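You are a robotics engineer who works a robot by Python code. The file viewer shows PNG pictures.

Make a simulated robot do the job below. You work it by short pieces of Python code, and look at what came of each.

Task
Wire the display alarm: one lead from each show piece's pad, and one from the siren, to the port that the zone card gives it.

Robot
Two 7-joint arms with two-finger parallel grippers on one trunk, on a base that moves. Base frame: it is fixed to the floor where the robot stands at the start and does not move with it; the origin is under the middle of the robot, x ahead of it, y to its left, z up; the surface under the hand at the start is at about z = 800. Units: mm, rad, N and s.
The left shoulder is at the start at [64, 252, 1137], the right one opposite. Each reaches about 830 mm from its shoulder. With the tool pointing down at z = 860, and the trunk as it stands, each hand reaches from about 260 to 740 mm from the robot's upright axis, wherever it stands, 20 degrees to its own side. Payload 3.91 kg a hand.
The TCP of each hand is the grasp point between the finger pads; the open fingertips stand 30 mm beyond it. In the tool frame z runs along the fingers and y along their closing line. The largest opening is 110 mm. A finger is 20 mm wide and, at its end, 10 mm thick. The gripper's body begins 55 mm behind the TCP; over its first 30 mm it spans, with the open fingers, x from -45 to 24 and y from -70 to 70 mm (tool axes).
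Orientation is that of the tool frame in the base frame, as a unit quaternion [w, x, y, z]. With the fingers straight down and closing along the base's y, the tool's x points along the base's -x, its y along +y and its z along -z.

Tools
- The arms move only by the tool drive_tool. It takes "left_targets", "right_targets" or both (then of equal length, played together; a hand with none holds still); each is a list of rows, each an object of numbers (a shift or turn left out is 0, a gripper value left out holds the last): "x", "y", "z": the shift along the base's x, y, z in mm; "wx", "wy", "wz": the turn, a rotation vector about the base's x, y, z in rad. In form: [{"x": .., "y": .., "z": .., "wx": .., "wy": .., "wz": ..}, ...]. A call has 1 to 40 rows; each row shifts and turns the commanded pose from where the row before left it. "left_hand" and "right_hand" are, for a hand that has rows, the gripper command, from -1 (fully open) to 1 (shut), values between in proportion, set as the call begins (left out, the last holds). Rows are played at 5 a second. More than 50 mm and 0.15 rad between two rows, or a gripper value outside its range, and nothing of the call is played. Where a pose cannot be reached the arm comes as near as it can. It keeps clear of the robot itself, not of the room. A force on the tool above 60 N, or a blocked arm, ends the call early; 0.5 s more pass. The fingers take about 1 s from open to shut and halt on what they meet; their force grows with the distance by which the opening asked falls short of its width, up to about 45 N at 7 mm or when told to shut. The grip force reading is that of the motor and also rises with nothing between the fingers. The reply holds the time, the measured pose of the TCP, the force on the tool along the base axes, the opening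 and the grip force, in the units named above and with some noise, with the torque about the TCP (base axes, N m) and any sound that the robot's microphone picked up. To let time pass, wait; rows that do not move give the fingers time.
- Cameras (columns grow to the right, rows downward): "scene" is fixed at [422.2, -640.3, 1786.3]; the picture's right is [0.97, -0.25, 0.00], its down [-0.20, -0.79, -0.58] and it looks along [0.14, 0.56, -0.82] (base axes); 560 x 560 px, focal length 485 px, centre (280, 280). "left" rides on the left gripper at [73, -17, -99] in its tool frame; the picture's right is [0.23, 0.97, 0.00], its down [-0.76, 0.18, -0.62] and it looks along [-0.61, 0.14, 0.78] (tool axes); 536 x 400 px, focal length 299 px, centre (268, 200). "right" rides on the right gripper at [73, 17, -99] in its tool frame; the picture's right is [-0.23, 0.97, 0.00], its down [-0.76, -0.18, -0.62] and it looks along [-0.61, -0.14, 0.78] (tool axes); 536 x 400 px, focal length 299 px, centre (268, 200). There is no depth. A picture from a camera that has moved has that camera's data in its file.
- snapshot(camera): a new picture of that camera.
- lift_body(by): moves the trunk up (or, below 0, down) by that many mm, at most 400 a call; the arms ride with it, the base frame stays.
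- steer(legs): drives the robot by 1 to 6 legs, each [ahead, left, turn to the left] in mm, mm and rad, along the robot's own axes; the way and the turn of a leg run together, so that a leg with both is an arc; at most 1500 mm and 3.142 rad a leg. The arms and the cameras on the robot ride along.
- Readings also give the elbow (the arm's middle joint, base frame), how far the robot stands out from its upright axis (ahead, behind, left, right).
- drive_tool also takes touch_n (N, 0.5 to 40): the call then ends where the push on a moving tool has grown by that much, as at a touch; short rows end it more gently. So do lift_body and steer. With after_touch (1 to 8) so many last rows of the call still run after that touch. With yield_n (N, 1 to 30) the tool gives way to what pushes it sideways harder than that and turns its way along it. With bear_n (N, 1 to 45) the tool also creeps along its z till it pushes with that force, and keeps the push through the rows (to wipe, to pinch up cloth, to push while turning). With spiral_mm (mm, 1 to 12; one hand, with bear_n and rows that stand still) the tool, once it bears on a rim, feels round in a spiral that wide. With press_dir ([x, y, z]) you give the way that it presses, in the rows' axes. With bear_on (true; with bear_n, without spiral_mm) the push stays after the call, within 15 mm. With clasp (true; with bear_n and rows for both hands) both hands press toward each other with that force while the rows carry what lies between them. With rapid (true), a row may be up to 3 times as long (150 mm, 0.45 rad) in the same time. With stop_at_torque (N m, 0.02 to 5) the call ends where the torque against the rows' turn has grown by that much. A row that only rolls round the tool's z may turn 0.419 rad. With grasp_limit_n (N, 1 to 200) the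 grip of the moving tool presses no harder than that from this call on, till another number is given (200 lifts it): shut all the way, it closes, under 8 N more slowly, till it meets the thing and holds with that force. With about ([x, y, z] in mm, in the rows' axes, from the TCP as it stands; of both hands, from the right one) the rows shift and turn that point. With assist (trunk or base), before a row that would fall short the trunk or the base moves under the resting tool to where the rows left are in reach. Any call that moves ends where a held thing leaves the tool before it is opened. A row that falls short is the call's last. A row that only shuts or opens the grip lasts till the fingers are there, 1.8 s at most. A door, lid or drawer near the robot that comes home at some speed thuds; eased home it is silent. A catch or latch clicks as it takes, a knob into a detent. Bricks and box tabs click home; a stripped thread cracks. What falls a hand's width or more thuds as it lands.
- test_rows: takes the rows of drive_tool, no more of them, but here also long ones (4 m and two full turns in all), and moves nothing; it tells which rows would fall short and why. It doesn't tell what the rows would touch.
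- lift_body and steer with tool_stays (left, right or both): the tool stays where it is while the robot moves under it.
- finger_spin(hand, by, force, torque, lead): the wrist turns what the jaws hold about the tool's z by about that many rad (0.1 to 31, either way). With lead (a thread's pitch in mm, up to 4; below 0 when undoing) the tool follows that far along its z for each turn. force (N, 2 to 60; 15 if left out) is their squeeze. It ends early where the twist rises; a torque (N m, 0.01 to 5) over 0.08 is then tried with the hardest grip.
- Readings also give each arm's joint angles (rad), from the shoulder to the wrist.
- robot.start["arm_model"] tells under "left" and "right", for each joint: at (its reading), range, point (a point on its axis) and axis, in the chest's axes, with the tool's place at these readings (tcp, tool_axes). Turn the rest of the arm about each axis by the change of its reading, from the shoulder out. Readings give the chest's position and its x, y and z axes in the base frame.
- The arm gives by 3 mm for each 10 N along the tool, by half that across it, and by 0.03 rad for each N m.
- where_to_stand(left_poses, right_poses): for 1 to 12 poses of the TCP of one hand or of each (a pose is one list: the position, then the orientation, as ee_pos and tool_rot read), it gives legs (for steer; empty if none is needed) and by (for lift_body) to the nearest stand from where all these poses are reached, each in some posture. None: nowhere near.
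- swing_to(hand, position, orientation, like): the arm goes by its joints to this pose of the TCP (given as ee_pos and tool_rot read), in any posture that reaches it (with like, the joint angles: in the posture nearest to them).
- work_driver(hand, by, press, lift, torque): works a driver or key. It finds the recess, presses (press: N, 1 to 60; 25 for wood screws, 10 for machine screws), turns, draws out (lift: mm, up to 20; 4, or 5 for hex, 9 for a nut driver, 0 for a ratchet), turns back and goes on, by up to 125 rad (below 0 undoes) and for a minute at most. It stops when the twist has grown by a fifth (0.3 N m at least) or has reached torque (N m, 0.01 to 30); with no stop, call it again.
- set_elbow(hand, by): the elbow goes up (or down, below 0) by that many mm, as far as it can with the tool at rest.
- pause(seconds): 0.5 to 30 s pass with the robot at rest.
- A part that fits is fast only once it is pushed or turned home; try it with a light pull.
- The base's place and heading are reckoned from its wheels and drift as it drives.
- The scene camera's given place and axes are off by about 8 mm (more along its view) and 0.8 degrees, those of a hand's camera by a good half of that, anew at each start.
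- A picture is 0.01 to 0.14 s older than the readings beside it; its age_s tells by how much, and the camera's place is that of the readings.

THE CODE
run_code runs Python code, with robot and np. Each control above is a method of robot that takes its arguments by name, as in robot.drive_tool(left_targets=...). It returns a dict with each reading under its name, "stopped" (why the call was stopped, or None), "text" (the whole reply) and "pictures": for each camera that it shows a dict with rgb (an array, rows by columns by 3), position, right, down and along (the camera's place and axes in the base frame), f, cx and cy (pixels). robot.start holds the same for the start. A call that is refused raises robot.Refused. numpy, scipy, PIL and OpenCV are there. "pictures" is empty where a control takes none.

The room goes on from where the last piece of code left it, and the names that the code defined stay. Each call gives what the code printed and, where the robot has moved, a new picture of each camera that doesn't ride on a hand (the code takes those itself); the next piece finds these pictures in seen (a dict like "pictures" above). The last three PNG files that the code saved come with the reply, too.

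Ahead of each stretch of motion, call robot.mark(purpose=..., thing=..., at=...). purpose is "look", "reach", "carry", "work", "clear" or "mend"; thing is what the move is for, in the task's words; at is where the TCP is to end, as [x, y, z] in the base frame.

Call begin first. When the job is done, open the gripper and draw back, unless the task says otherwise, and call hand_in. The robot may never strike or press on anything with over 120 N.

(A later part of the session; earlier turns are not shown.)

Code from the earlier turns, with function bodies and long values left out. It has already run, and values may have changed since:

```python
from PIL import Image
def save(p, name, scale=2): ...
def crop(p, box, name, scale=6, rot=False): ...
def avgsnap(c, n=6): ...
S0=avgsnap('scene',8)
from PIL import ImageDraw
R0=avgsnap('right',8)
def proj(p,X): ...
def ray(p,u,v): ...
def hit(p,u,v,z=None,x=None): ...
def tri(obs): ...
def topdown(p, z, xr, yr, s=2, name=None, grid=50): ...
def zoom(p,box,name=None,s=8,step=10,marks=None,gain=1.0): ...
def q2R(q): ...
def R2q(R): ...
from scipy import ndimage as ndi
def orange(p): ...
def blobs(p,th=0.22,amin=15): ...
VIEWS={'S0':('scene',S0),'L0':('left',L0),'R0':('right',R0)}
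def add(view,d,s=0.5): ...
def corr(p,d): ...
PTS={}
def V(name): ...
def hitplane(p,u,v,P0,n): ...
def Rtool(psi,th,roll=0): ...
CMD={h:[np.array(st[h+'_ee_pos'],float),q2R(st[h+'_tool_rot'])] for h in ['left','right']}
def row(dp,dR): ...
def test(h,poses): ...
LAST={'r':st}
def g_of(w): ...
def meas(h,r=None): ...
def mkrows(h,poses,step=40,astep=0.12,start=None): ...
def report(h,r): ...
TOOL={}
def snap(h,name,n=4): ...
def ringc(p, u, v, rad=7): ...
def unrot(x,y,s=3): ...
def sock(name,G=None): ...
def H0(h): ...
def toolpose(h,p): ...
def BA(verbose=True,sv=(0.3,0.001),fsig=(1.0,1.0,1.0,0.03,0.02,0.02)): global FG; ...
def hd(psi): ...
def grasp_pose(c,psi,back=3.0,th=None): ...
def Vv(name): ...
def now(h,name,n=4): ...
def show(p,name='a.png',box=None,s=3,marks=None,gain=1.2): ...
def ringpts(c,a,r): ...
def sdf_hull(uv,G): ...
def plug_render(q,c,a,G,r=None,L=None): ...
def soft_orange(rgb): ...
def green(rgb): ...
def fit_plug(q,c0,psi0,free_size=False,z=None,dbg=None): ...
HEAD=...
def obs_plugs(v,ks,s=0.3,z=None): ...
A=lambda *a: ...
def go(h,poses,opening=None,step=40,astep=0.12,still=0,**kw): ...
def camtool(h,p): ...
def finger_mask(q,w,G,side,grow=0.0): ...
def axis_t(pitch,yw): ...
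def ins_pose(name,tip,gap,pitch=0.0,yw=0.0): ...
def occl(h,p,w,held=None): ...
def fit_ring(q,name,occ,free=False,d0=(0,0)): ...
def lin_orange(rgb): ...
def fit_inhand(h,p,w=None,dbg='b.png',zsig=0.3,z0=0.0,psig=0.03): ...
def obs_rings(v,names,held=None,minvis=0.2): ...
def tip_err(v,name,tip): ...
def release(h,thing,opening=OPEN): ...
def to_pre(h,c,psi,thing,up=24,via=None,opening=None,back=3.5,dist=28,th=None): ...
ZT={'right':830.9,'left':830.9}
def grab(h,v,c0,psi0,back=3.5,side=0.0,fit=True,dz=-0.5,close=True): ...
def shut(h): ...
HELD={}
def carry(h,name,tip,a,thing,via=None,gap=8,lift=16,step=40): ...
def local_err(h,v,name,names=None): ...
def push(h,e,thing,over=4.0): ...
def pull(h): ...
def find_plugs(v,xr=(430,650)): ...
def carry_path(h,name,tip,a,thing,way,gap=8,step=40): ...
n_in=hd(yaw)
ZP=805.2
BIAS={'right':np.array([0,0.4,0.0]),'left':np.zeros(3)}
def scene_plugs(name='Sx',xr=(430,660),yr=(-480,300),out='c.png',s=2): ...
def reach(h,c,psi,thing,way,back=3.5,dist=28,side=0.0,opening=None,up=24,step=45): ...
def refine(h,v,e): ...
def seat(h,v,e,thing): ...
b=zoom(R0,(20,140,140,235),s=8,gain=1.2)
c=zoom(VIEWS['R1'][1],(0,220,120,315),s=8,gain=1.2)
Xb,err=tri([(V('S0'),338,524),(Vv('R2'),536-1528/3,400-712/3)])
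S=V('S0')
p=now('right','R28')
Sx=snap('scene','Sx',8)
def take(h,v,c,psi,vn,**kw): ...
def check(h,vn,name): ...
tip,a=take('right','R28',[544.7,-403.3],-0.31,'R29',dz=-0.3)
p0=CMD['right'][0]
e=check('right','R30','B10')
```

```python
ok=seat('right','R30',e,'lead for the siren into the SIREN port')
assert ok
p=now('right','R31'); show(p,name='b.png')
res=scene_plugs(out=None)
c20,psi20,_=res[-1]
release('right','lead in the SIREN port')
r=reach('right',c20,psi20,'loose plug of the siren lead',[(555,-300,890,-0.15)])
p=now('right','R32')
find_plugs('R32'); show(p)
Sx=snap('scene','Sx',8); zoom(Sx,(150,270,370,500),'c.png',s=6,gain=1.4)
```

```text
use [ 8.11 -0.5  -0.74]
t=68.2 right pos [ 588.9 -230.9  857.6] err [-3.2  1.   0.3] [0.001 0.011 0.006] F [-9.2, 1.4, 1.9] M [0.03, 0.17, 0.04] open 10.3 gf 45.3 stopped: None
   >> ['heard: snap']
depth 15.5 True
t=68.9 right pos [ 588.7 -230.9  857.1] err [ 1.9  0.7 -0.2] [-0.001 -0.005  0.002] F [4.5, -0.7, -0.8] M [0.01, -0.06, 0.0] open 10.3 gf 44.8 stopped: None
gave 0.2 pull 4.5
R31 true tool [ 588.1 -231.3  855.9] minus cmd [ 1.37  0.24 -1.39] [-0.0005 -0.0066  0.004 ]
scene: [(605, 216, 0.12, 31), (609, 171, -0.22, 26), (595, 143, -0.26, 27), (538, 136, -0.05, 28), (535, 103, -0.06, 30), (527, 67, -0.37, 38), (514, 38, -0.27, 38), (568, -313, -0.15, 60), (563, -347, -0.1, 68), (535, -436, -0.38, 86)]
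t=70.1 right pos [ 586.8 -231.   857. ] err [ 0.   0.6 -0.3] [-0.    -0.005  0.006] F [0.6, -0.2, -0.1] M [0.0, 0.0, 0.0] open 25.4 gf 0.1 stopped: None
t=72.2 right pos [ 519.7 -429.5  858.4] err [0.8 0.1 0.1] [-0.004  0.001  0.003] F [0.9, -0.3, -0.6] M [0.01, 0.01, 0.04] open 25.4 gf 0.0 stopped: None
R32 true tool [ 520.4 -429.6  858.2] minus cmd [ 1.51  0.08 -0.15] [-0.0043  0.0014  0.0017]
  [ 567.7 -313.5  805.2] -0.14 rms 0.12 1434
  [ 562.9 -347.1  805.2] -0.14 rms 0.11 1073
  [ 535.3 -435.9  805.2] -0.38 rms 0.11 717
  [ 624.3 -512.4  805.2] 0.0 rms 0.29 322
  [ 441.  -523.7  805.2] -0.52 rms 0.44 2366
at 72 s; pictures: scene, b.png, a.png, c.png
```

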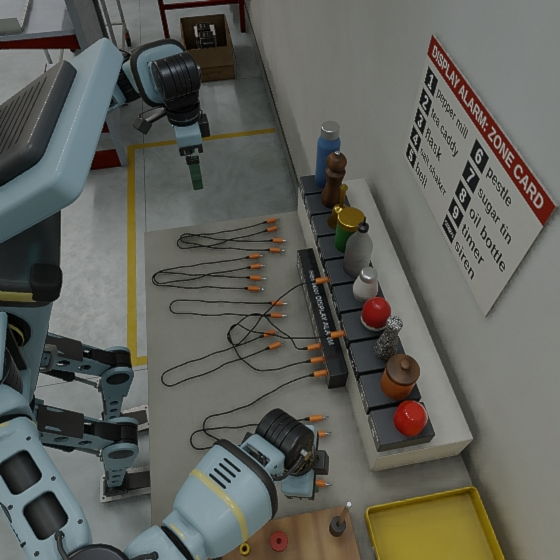

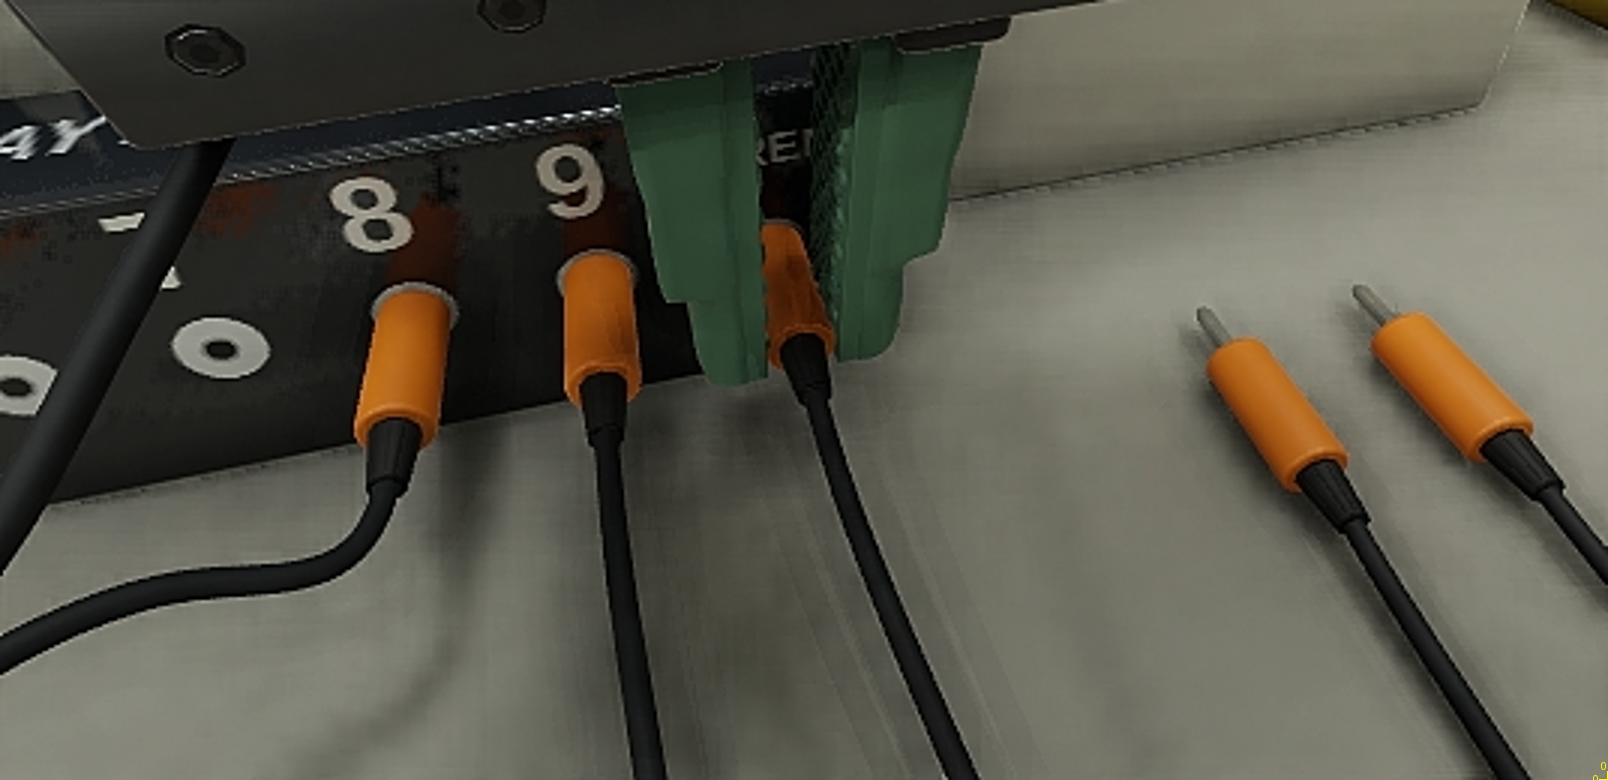

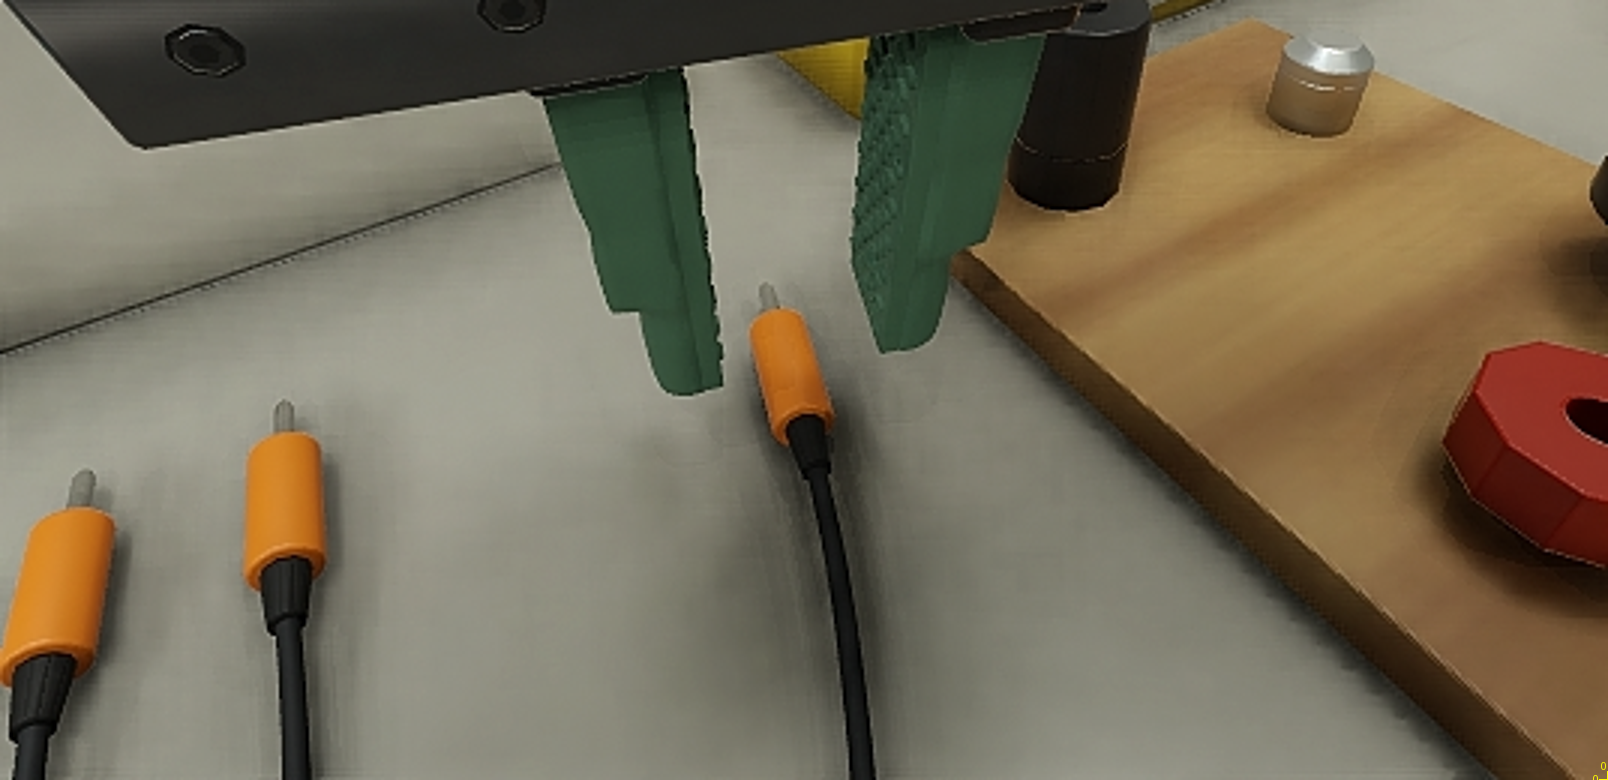

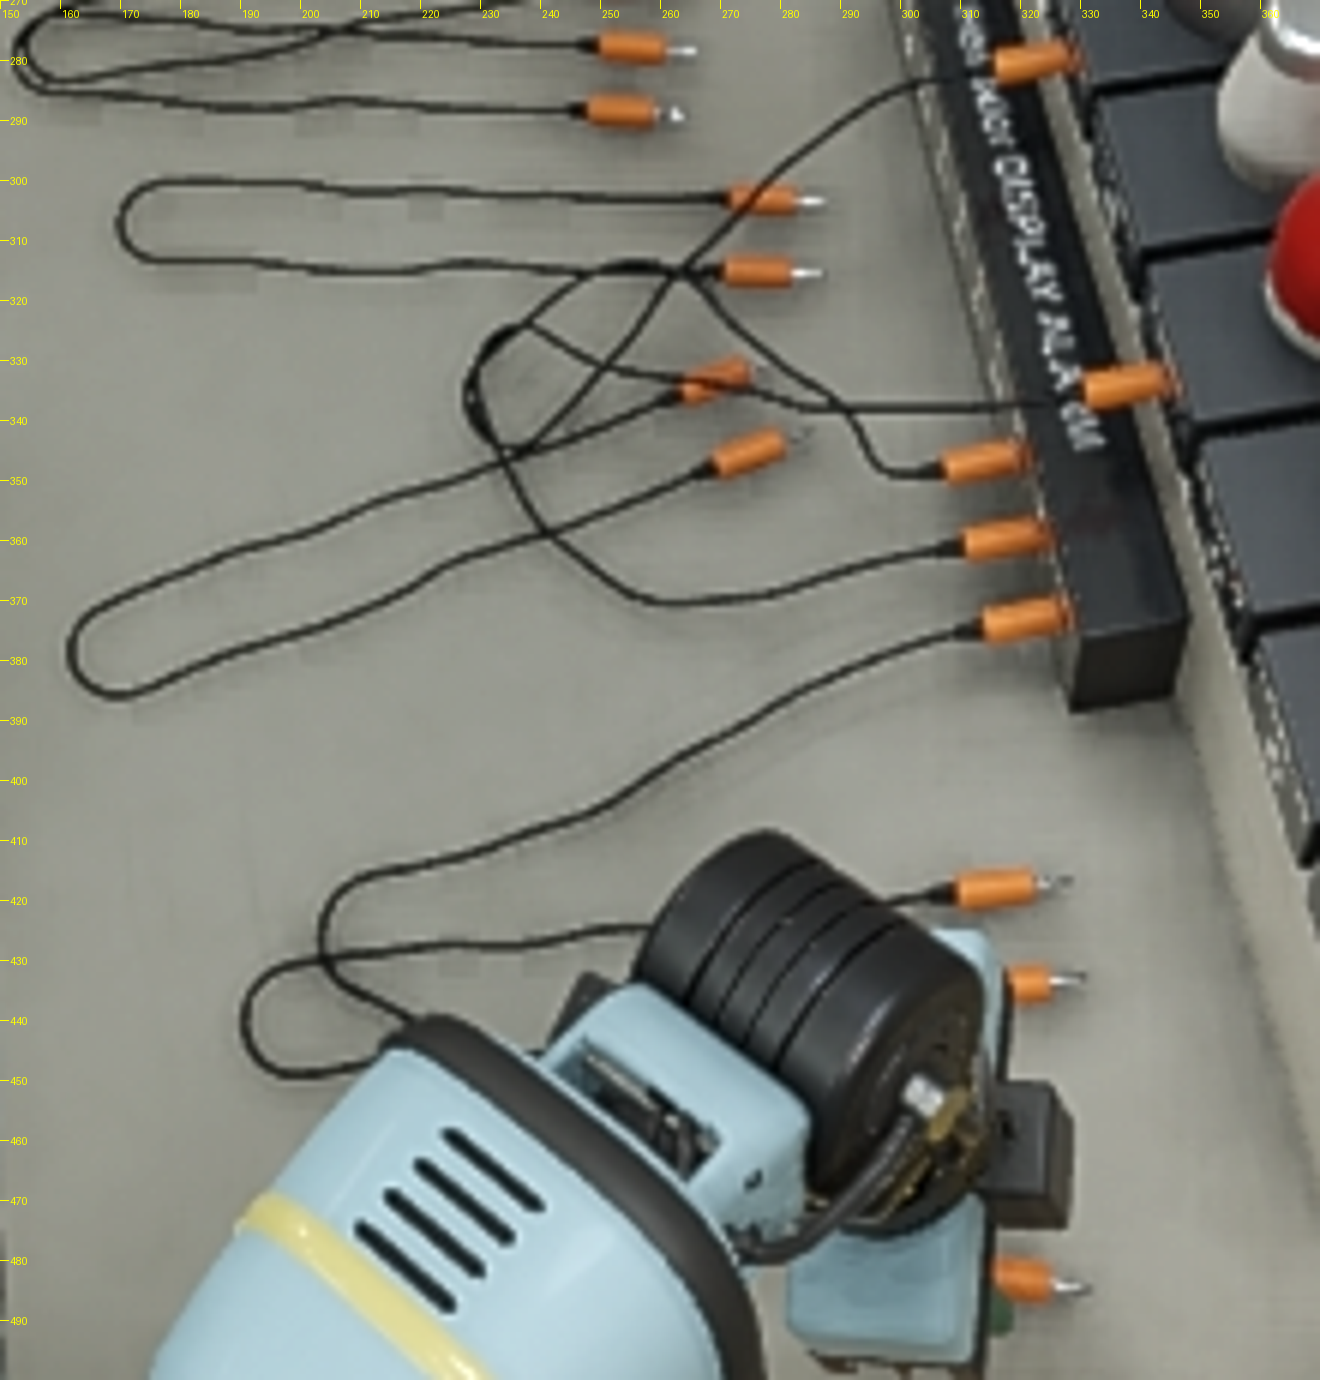

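```python
tip,a=take('right','R32',[535.3,-435.9],-0.38,'R33',dz=-0.3)
p0=CMD['right'][0]
r=carry_path('right','D10',tip,a,'lead from the SIREN port to the siren pad',[(p0[0]-1,p0[1]+4,p0[2]+20,-0.37,25),(535,-405,895,-0.25,35),(560,-398,935,-0.1,35)])
e=check('right','R34','D10')
```

```text
plug [ 535.3 -435.9  805.2] -0.378 0.11
t=73.0 right pos [ 524.5 -431.4  830.5] err [ 0.5  0.7 -0.1] [-0.004  0.001  0.006] F [-0.6, -0.1, 1.3] M [0.03, -0.04, -0.02] open 25.4 gf 0.0 stopped: None
t=74.0 right pos [ 524.  -431.6  831.9] err [-0.   0.5  1.2] [-0.001  0.001  0.004] F [-0.1, 2.0, 2.8] M [0.08, 0.0, -0.02] open 10.2 gf 44.7 stopped: None
R33 true tool [ 523.6 -430.8  831.2] minus cmd [-0.38  1.31  0.55] [ 0.0003 -0.0022  0.0019]
in hand: ahead 5.94 y 0.14 up -0.04 pitch 0.011 yaw 0.002 rms 0.075 tip [-32.69   0.2   36.12] px [284.5 194.3]
t=75.9 right pos [ 592.8 -398.9  942.4] err [ 0.7 -0.7  0.4] [-0.002 -0.005  0.004] F [0.7, -0.6, -0.2] M [-0.03, 0.01, 0.03] open 10.2 gf 44.7 stopped: None
R34 true tool [ 592.8 -399.3  942.1] minus cmd [ 0.68 -1.12  0.01] [-0.0031 -0.0043  0.002 ]
in hand: ahead 5.85 y 0.15 up -0.03 pitch 0.012 yaw 0.001 rms 0.068 tip [-32.59   0.19  36.12] px [284.4 194.2]
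rings {'D8': ([-0.64, -0.63], 0.76), 'D9': ([-0.62, -0.62], 1.01)}
gap, left, up: [ 7.13  0.44 -0.82]
at 76 s; pictures: scene, a.png
```

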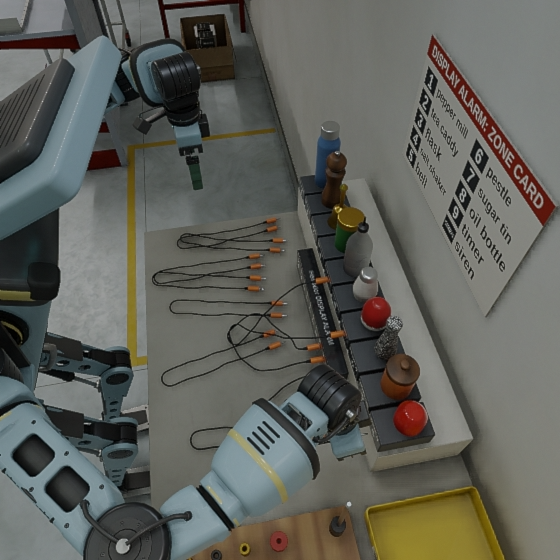

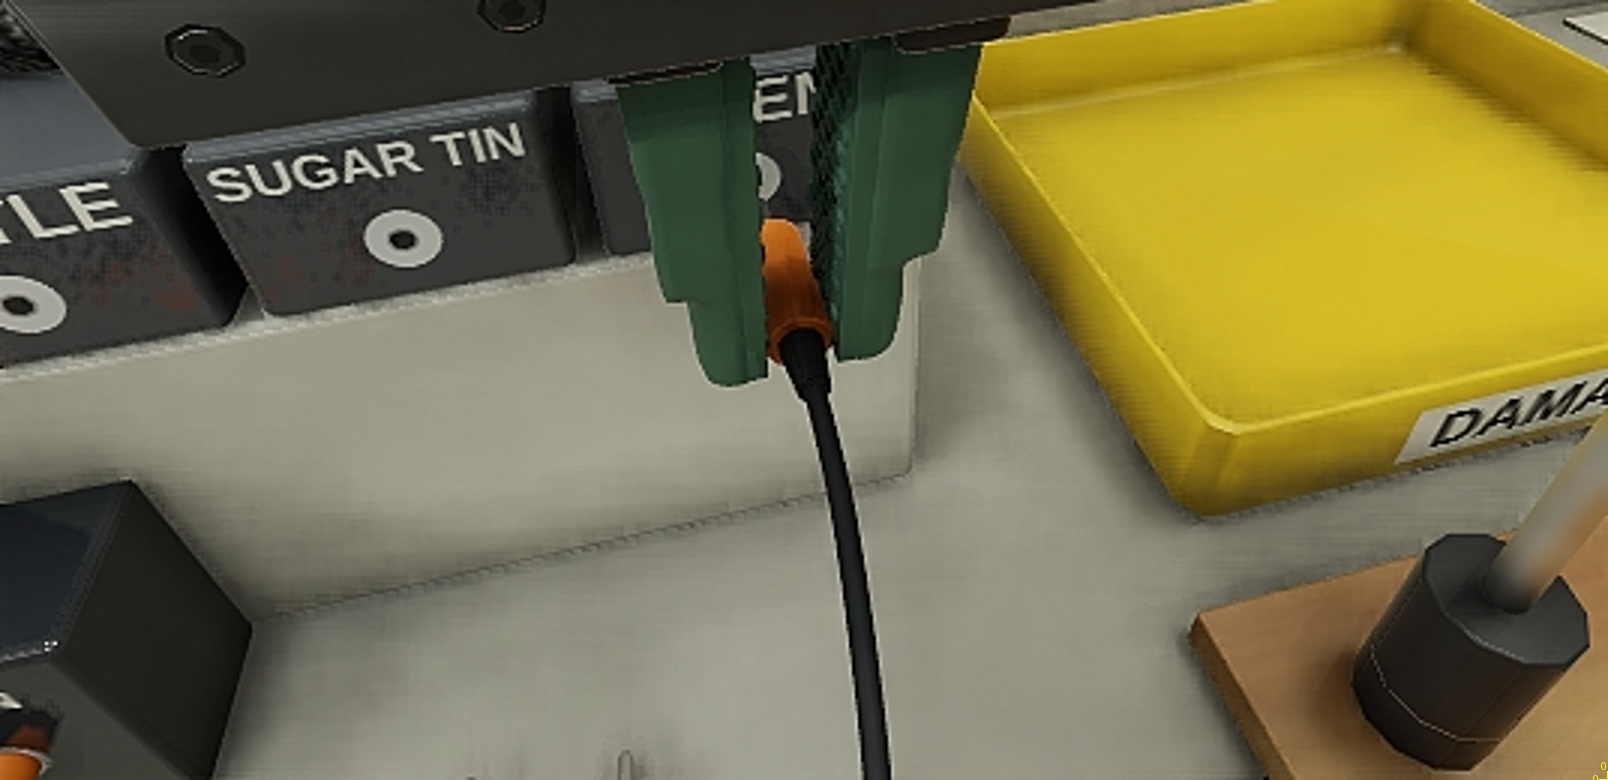

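```python
BIAS['right']=np.array([0.6,0.1,-0.6])
ok=seat('right','R34',e,'lead from the SIREN port into the siren pad')
assert ok
p=now('right','R35'); show(p,name='b.png')
ST=snap('scene','ST',10)
release('right','lead in the siren pad')
robot.mark(purpose='reach',thing='lead for the pestle (port 6)',at=[517,-130,831])
p0,Rc=CMD['right']
r=go('right',[(p0-24*Rc[:,2]-4*n_in,Rc,26),(np.array([540,-290,985.]),Rtool(0.05,0.15),45),(np.array([455,-150,975.]),Rtool(0.15,0.0),45)])
p=now('right','R36',8); show(p)
zoom(ST,(210,265,360,385),'c.png',s=10,gain=1.4)
```

```text
use [ 8.    0.54 -1.65]
t=78.1 right pos [ 616.8 -400.8  940.7] err [-2.3 -1.3  0.5] [-0.001  0.007  0.002] F [-7.5, -0.6, 0.5] M [-0.03, 0.17, -0.07] open 10.2 gf 45.4 stopped: None
   >> ['heard: snap']
depth 16.1 True
t=78.7 right pos [ 616.5 -400.8  940.3] err [ 2.  -1.6  0.1] [-0.006 -0.007  0.001] F [4.5, -1.5, -0.8] M [-0.03, -0.04, -0.05] open 10.2 gf 45.0 stopped: None
gave 0.3 pull 4.6
R35 true tool [ 617.9 -399.1  939.3] minus cmd [ 3.4   0.04 -0.92] [-0.0034 -0.0087  0.0008]
t=79.9 right pos [ 616.1 -400.4  940.2] err [ 1.6 -1.2  0. ] [-0.006 -0.007  0.001] F [0.0, 0.5, 0.1] M [-0.01, -0.01, 0.01] open 25.3 gf 0.1 stopped: None
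t=82.1 right pos [ 456.5 -148.7  976.7] err [1.5 1.3 1.7] [-0.002 -0.002 -0.002] F [-0.1, 0.4, 0.1] M [-0.02, -0.01, 0.0] open 25.3 gf 0.1 stopped: None
R36 true tool [ 455.3 -148.5  976. ] minus cmd [0.29 1.49 1.02] [-0.0015 -0.0028 -0.0007]
at 82 s; pictures: scene, b.png, a.png, c.png
```

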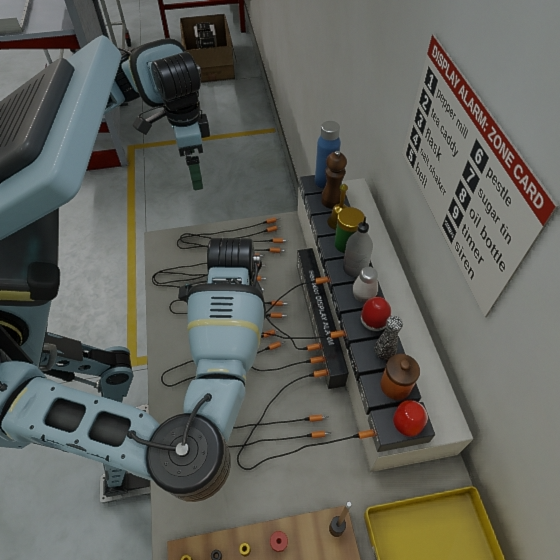

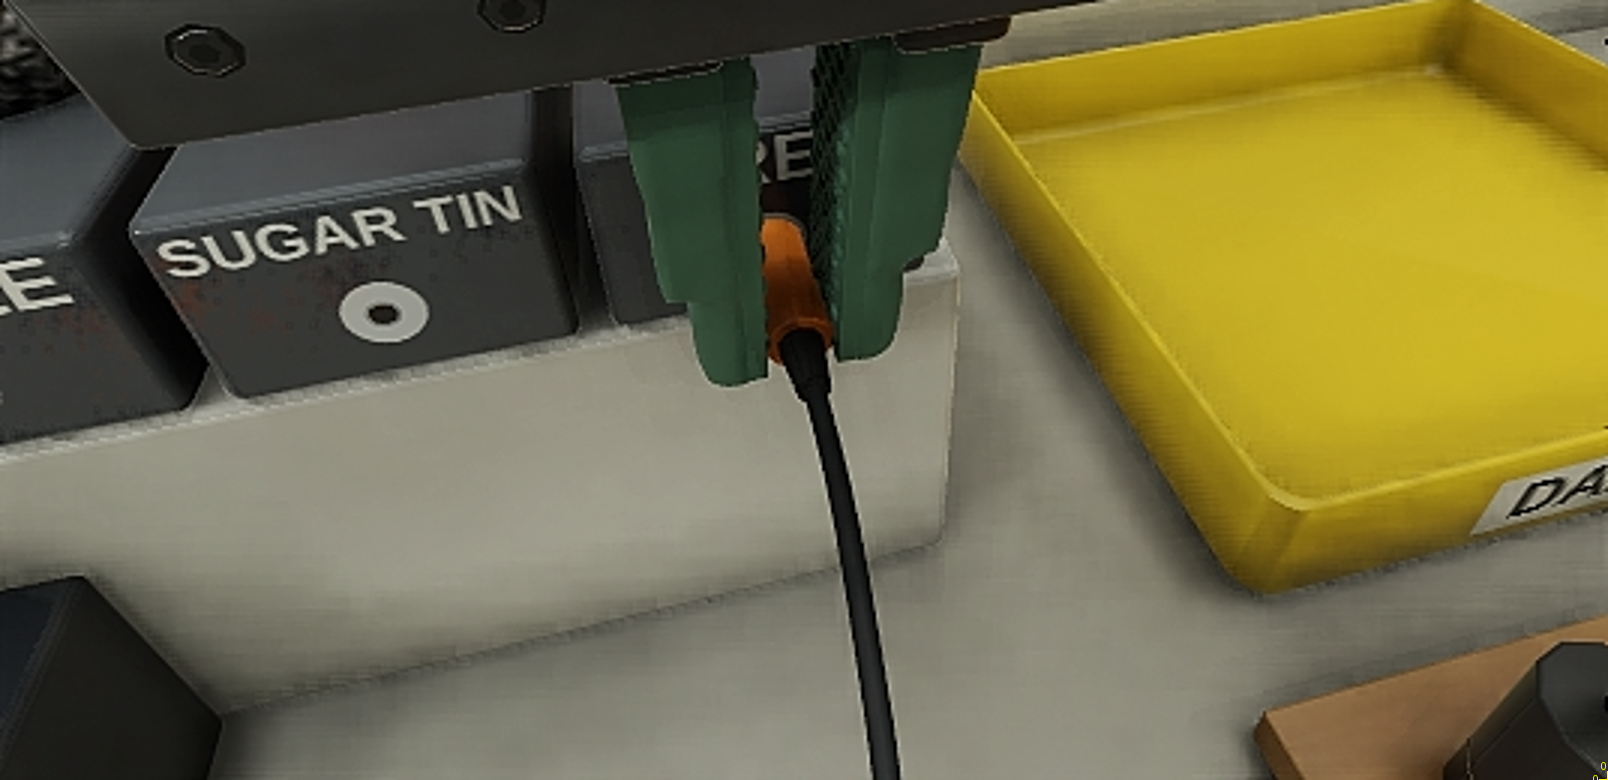

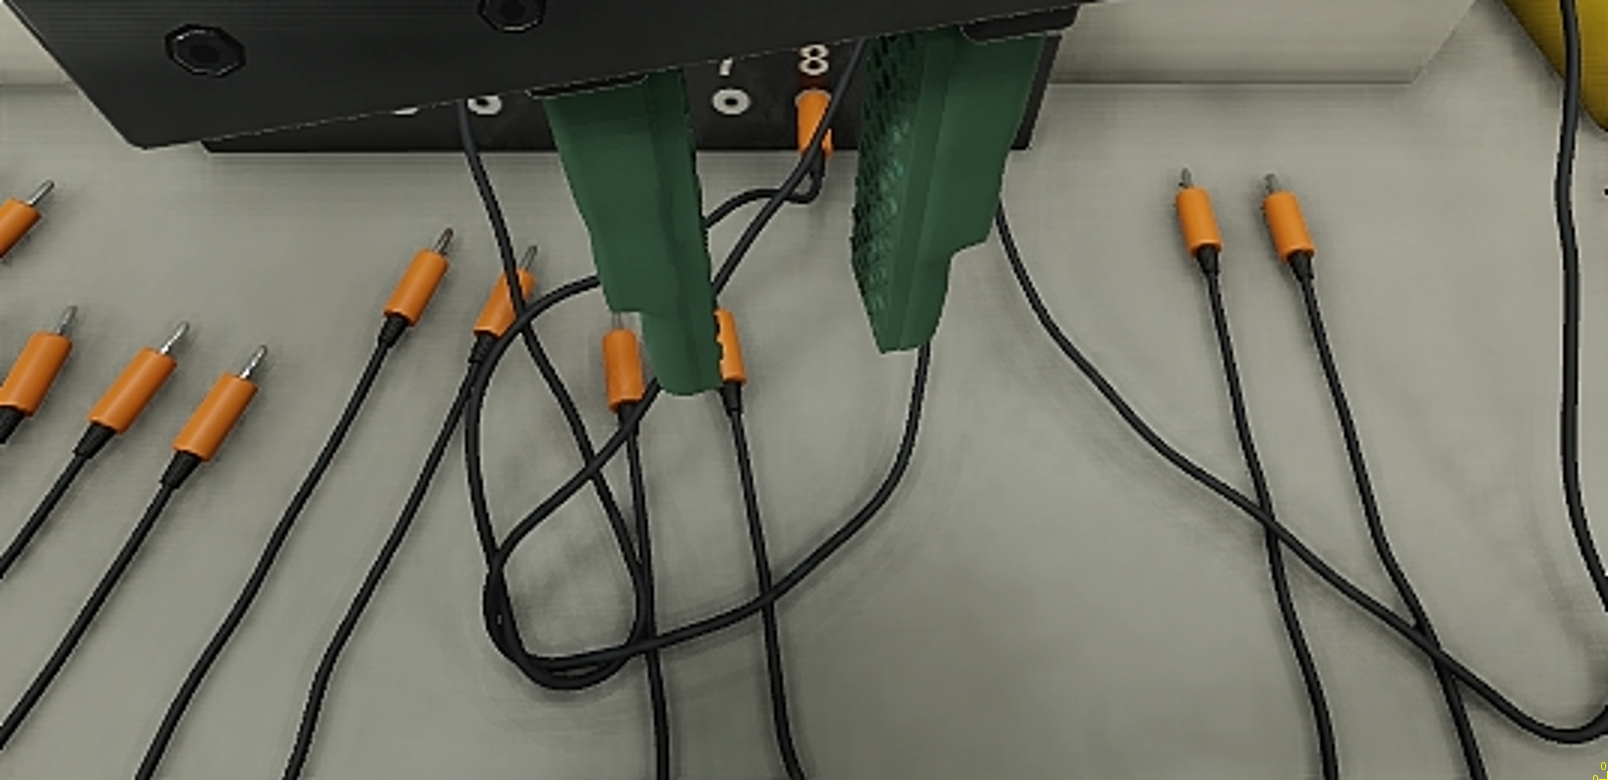

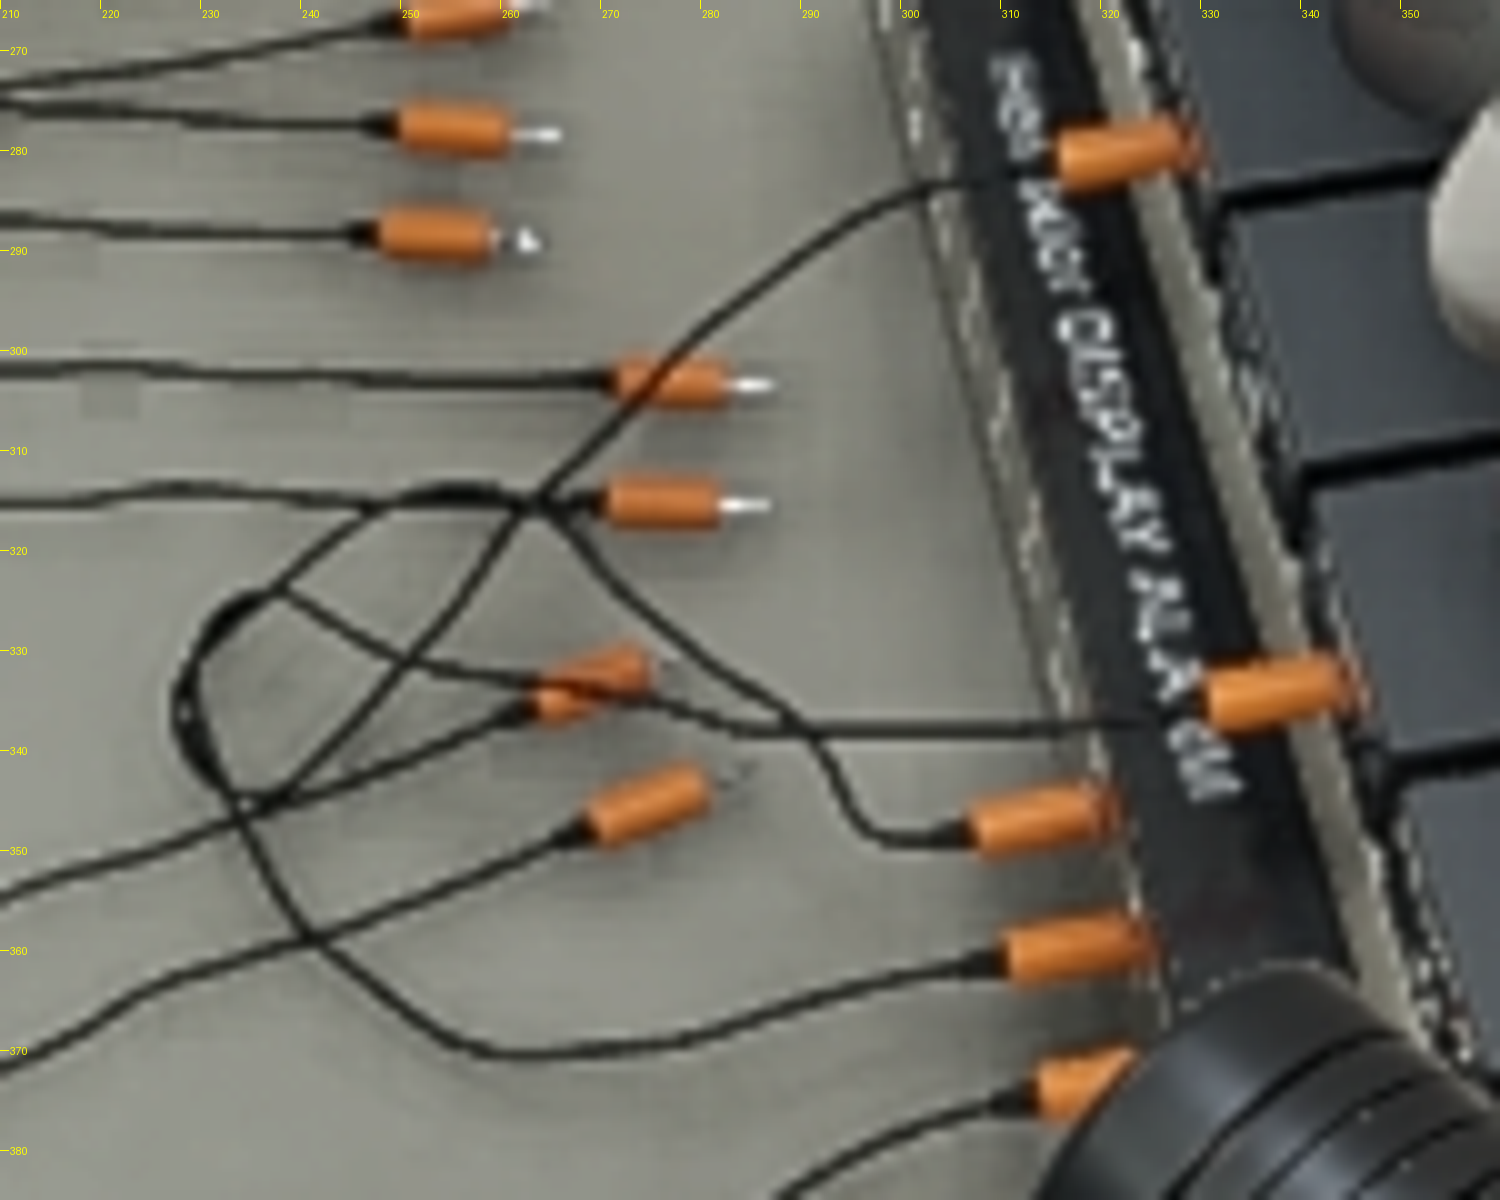

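```python
import matplotlib; matplotlib.use('Agg'); import matplotlib.pyplot as plt
```

```text
Traceback (most recent call last):
  File "code55", line 2, in <module>
    import matplotlib; matplotlib.use('Agg'); import matplotlib.pyplot as plt
    ^^^^^^^^^^^^^^^^^
ModuleNotFoundError: No module named 'matplotlib'
at 82 s; pictures: none, as the robot has not moved
```

```python
def resamp(P,n):
    P=np.array(P,float); s=np.r_[0,np.cumsum(np.linalg.norm(np.diff(P,axis=0),axis=1))]; t=np.linspace(0,s[-1],n)
    return np.stack([np.interp(t,s,P[:,k]) for k in range(P.shape[1])],1)
def recon(qa,A,qb,B,n=160):
    A=resamp(A,n); B=resamp(B,2*n)
    da=np.array([ray(qa,*p) for p in A]); db=np.array([ray(qb,*p) for p in B]); w=qb['position']-qa['position']
    c=da@db.T; ta=((da@w)[:,None]-c*(db@w)[None])/(1-c**2); tb=(c*(da@w)[:,None]-(db@w)[None])/(1-c**2)
    XA=qa['position']+ta[...,None]*da[:,None]; XB=qb['position']+tb[...,None]*db[None]
    X=(XA+XB)/2; cost=np.linalg.norm(XA-XB,axis=-1)+np.clip(800-X[...,2],0,None)+np.clip(X[...,2]-925,0,None)
    D=np.zeros_like(cost); bp=np.zeros(cost.shape,int); D[0]=cost[0]
    for i in range(1,n):
        for j in range(2*n):
            js=np.arange(max(0,j-7),j+1); t=D[i-1,js]+0.04*((X[i,j]-X[i-1,js])**2).sum(-1); k=t.argmin(); D[i,j]=t[k]+cost[i,j]; bp[i,j]=js[k]
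    j=D[-1].argmin(); out=[]
    for i in range(n-1,-1,-1): out.append(X[i,j]); j=bp[i,j]
    return ndi.gaussian_filter1d(np.array(out[::-1]),1.5,axis=0,mode='nearest')
U=lambda L:[(536-x/3,260-y/3) for x,y in L]
Gs=[(303,349),(297,348.5),(294,345),(291,339),(285,334),(275,327),(268,320),(263,315.5),(256,313.8),(248,315.5),(240,321.5),(233,327),(228,335),(229,340),(233,344.5),(238,345),(245,338),(251,331),(257,323),(263,315),(275,303),(285,294)]
Gh=U([(818,180),(805,197),(770,192),(735,203),(705,225),(650,258),(598,282),(555,296),(522,318),(490,360),(473,420),(478,500),(495,560),(505,620),(530,672),(570,685),(615,668),(640,625),(640,580),(620,525),(595,470),(560,395),(525,325),(505,245),(470,145),(462,100),(455,40)])
Hs=[(278,369),(262,370.5),(255,369),(248,364.5),(241,358.7),(234,347),(230,338),(229,331),(233,325.5),(238,324),(245,328.5),(252,331.5),(265,333.5),(275,335),(284,338),(300,338)]
Hh=U([(925,260),(925,345),(915,430),(890,490),(840,540),(770,595),(700,628),(640,647),(560,665),(520,655),(492,620),(495,575),(520,535),(595,468),(635,415),(660,380),(715,290),(780,195),(820,135),(865,45)])
G3=recon(V('ST'),Gs,V('R36'),Gh); H3=recon(V('ST'),Hs,V('R36'),Hh)
G3=np.vstack([G3,[sock('D5')-39*n_in]]); H3=np.vstack([[sock('B9')-39*n_in],H3,[sock('D7')-39*n_in]])
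def plan(curves,plugs,name='c.png',xr=(380,690),yr=(-280,80),s=4):
    im=Image.new('RGB',(int((yr[1]-yr[0])*s),int((xr[1]-xr[0])*s)),(235,235,235)); d=ImageDraw.Draw(im)
    f=lambda P:((yr[1]-P[1])*s,(xr[1]-P[0])*s)
    for x in range(400,xr[1],20): d.line([f((x,yr[0])),f((x,yr[1]))],fill=(215,215,215)); d.text((2,f((x,0))[1]),str(x),fill=0)
    for y in range(yr[0],yr[1],20): d.line([f((xr[0],y)),f((xr[1],y))],fill=(215,215,215)); d.text((f((0,y))[0],2),str(y),fill=0)
    for c,psi in plugs: d.line([f(c-14*hd(psi)),f(c+14*hd(psi))],fill=(255,140,0),width=12*s); d.line([f(c-90*hd(psi)),f(c+29*hd(psi))],fill=(90,90,90),width=2*s)
    for i in range(1,11):
        for k in 'BD': P=f(sock(k+str(i))); d.ellipse([P[0]-6,P[1]-6,P[0]+6,P[1]+6],outline=0); d.text((P[0]+8,P[1]-14),k+str(i),fill=0)
    for C,col in curves:
        d.line([f(P) for P in C],fill=col,width=2*s)
    for C,col in curves:
        for P in resamp(C,22): d.text((f(P)[0]+7,f(P)[1]-4),str(int(P[2]-800)),fill=col)
    im.save(name)
PLG=[(np.array([*PTS[k][:2],ZP]),HEAD[k]) for k in A(7,8,9,10,11,12)]
plan([(G3,(200,0,0)),(H3,(0,0,220))],PLG)
print(np.round(resamp(G3,14))); print(np.round(resamp(H3,14)))
```

```text
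[[ 580. -166.  830.]
 [ 560. -145.  848.]
 [ 538. -116.  853.]
 [ 517.  -86.  861.]
 [ 491.  -64.  851.]
 [ 458.  -67.  835.]
 [ 432.  -75.  810.]
 [ 443. -103.  801.]
 [ 473.  -96.  822.]
 [ 500.  -82.  844.]
 [ 527.  -72.  868.]
 [ 557.  -62.  888.]
 [ 590.  -58.  904.]
 [ 626.  -55.  916.]]
[[ 576. -198.  832.]
 [ 538. -197.  828.]
 [ 501. -192.  822.]
 [ 469. -175.  812.]
 [ 449. -144.  801.]
 [ 437. -110.  804.]
 [ 433.  -76.  817.]
 [ 454.  -76.  843.]
 [ 477. -102.  850.]
 [ 502. -124.  864.]
 [ 526. -146.  882.]
 [ 551. -165.  893.]
 [ 581. -181.  908.]
 [ 616. -192.  916.]]
at 82 s; pictures: c.png
```

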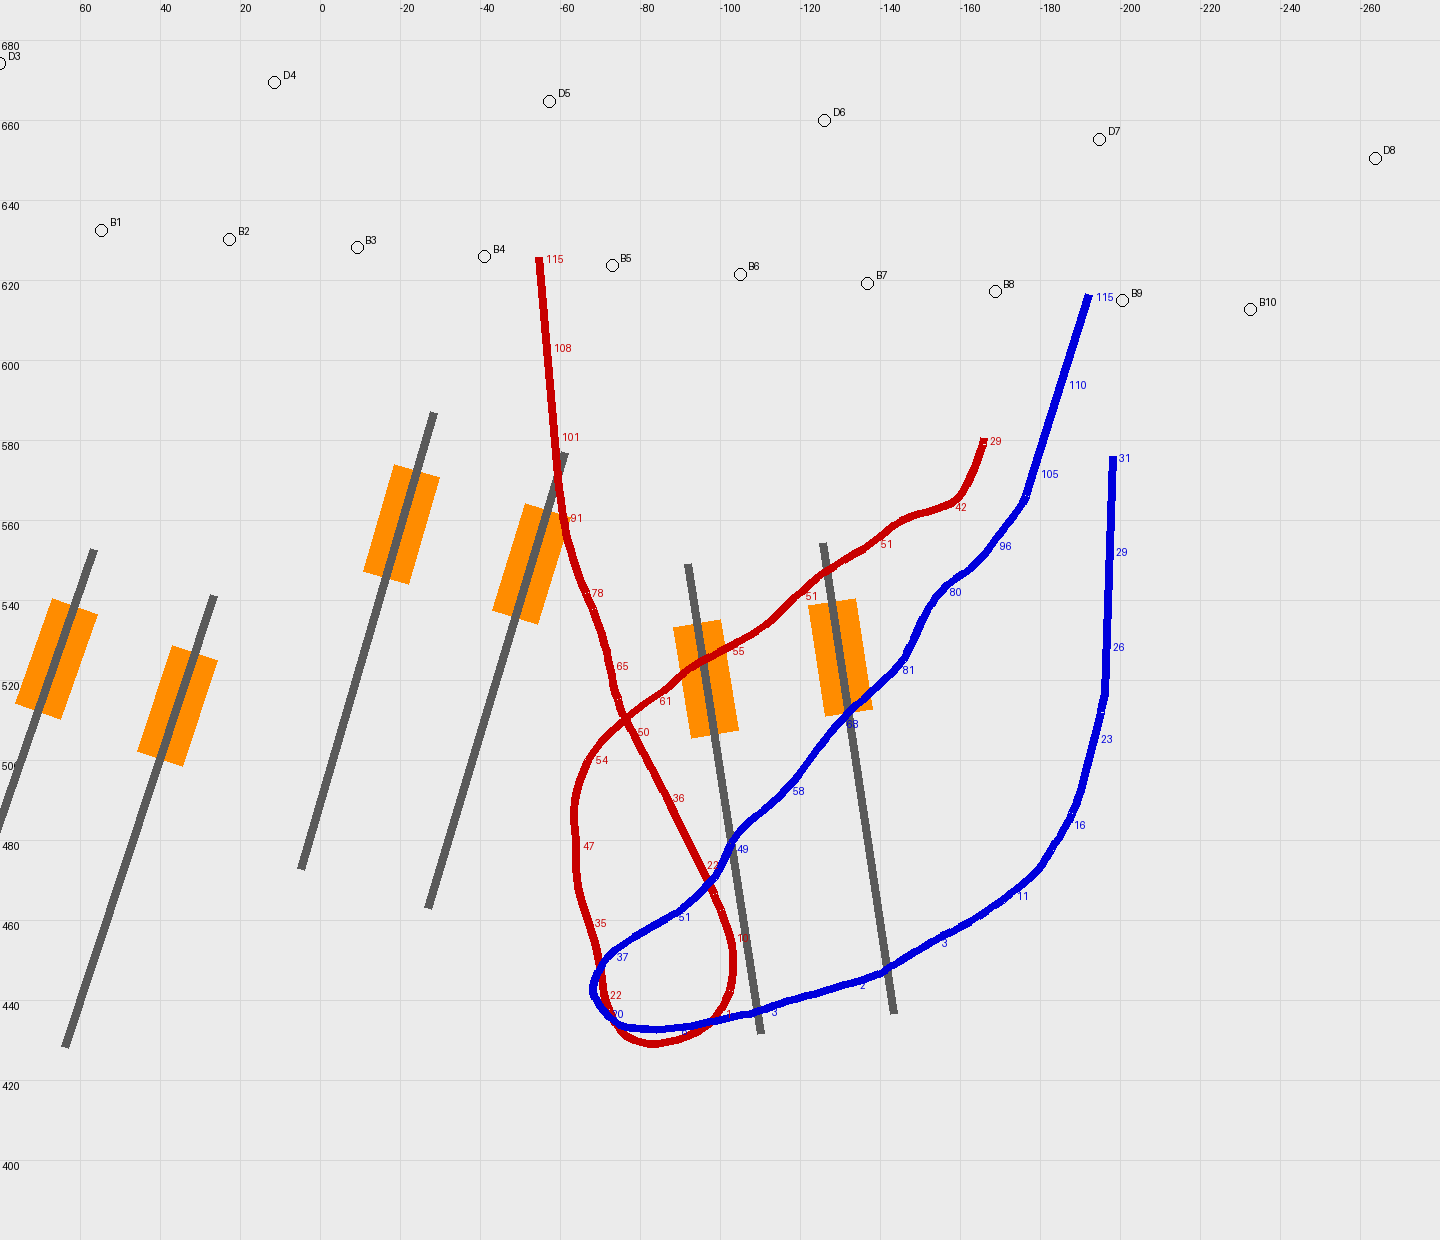

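```python
c12=np.array([527.3,-129.8,ZP]); tp,R=grasp_pose(c12,0.15)
low=tp+np.array([-30,-16,15.]); hi=low-85*R[:,2]
print(tp,low,hi)
r=go('right',[(hi,R,30),(low,R,22)],opening=22,still=1)
p=now('right','R37'); find_plugs('R37')
show(p,marks=list(proj(V('R37'),resamp(H3,40)))+list(proj(V('R37'),resamp(G3,40))))
```

```text
[ 517.42404154 -131.29260514  831.27999731] [ 487.42404154 -147.29260514  846.27999731] [ 465.67145471 -150.58018709  928.38369254]
t=83.9 right pos [ 488.8 -148.3  847.2] err [ 1.4 -1.   0.9] [-0.     0.     0.005] F [0.0, -0.3, 0.7] M [0.01, -0.03, -0.02] open 22.3 gf 0.1 stopped: None
R37 true tool [ 489.4 -148.1  847. ] minus cmd [ 2.01 -0.79  0.73] [-0.0009 -0.0004  0.0034]
  [558.1 -25.7 805.2] 0.15 rms 0.41 357
  [541.5 -52.5 805.2] 0.59 rms 0.47 225
  [558.6 -58.4 805.2] 0.55 rms 0.43 217
  [522.  -96.5 805.2] 0.16 rms 0.12 597
  [ 527.6 -130.2  805.2] 0.15 rms 0.14 123
  [ 568.4 -314.4  805.2] -0.15 rms 0.11 463
  [ 564.  -344.2  805.2] -0.56 rms 0.39 446
at 84 s; pictures: scene, a.png
```

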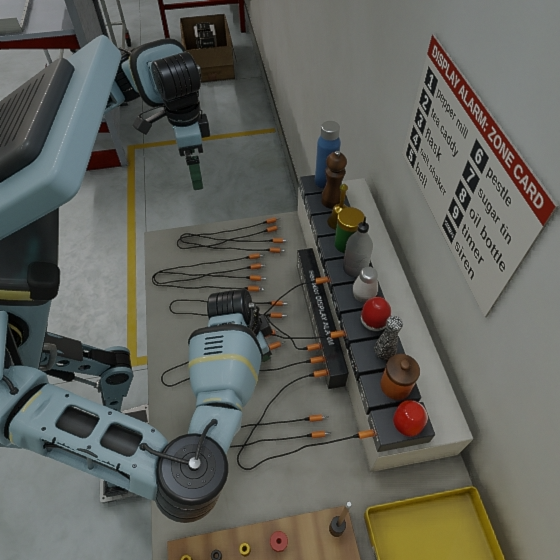

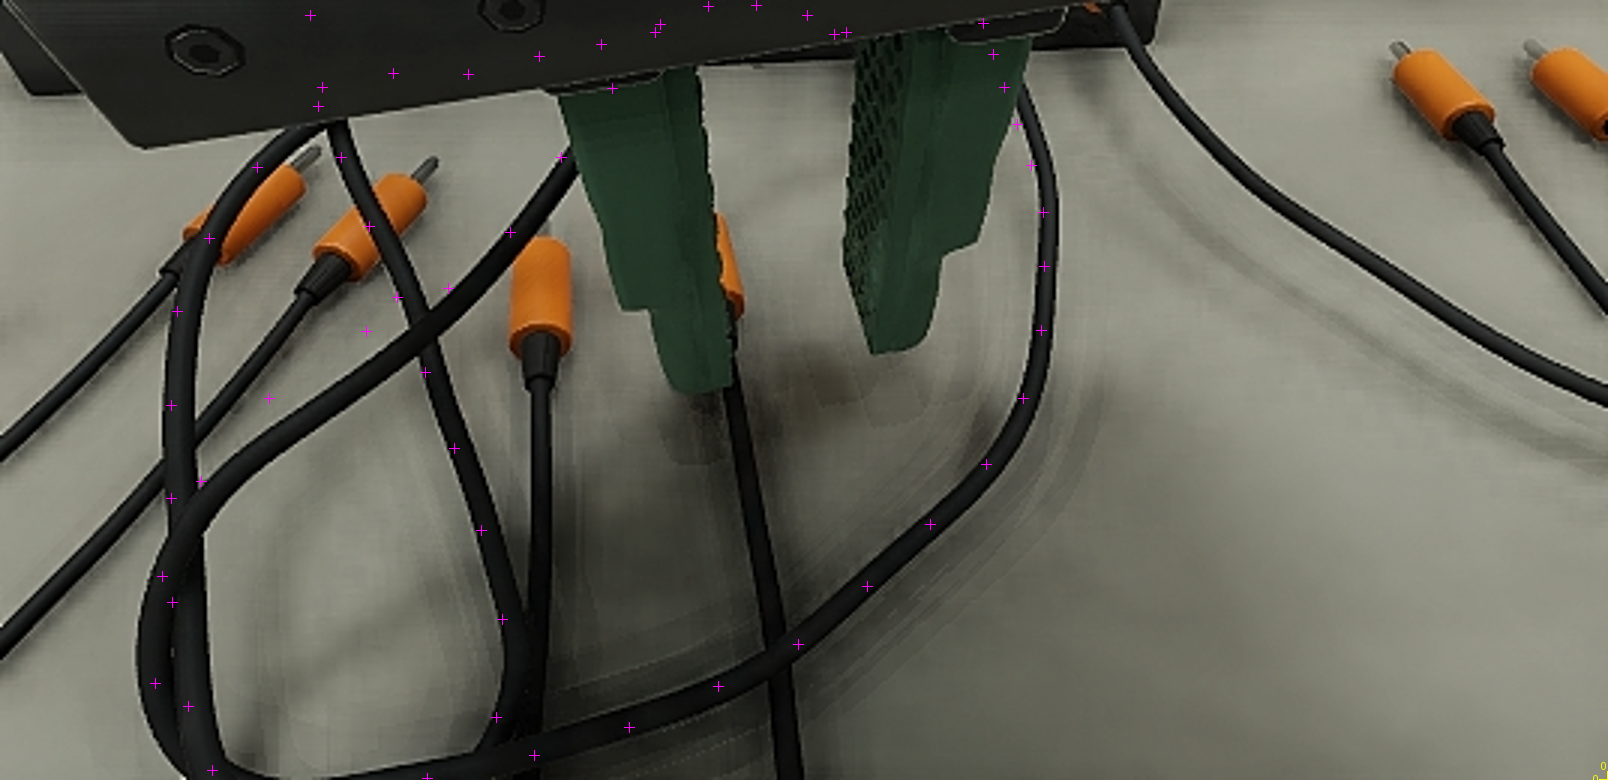

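```python
tp,R=grasp_pose([527.6,-130.2,ZP],0.15); tgt=tp+CMD['right'][0]-TOOL['R37'][0]; tgt[2]=ZT['right']-0.3
r=go('right',[(tgt+[-3,-0.5,14.5],R,12),(tgt+[-1,0,4],R,11),(tgt,R,4)],still=1)
p=now('right','R38'); show(p)
if r['right_ft_force'][2]<7:
    shut('right'); p=now('right','R39'); tip,a,xh=fit_inhand('right',p)
```

```text
t=85.5 right pos [ 515.4 -130.5  832. ] err [-0.3  0.4  1.4] [-0.     0.     0.005] F [0.3, -0.5, 1.0] M [-0.01, 0.0, 0.04] open 22.3 gf 0.1 stopped: None
R38 true tool [ 516.2 -130.6  831.1] minus cmd [0.48 0.35 0.55] [0.0002 0.0002 0.0028]
t=86.2 right pos [ 515.3 -130.4  832. ] err [-0.4  0.5  1.4] [-0.     0.     0.005] F [0.6, -0.3, 1.2] M [-0.01, -0.01, 0.02] open 10.4 gf 45.6 stopped: None
R39 true tool [ 516.2 -130.6  831.1] minus cmd [0.48 0.35 0.5 ] [0.0001 0.0002 0.0028]
in hand: ahead 3.65 y 0.08 up -0.03 pitch 0.023 yaw 0.001 rms 0.063 tip [-30.39   0.1   35.82] px [283.6 191.7]
at 86 s; pictures: scene, a.png, b.png
```

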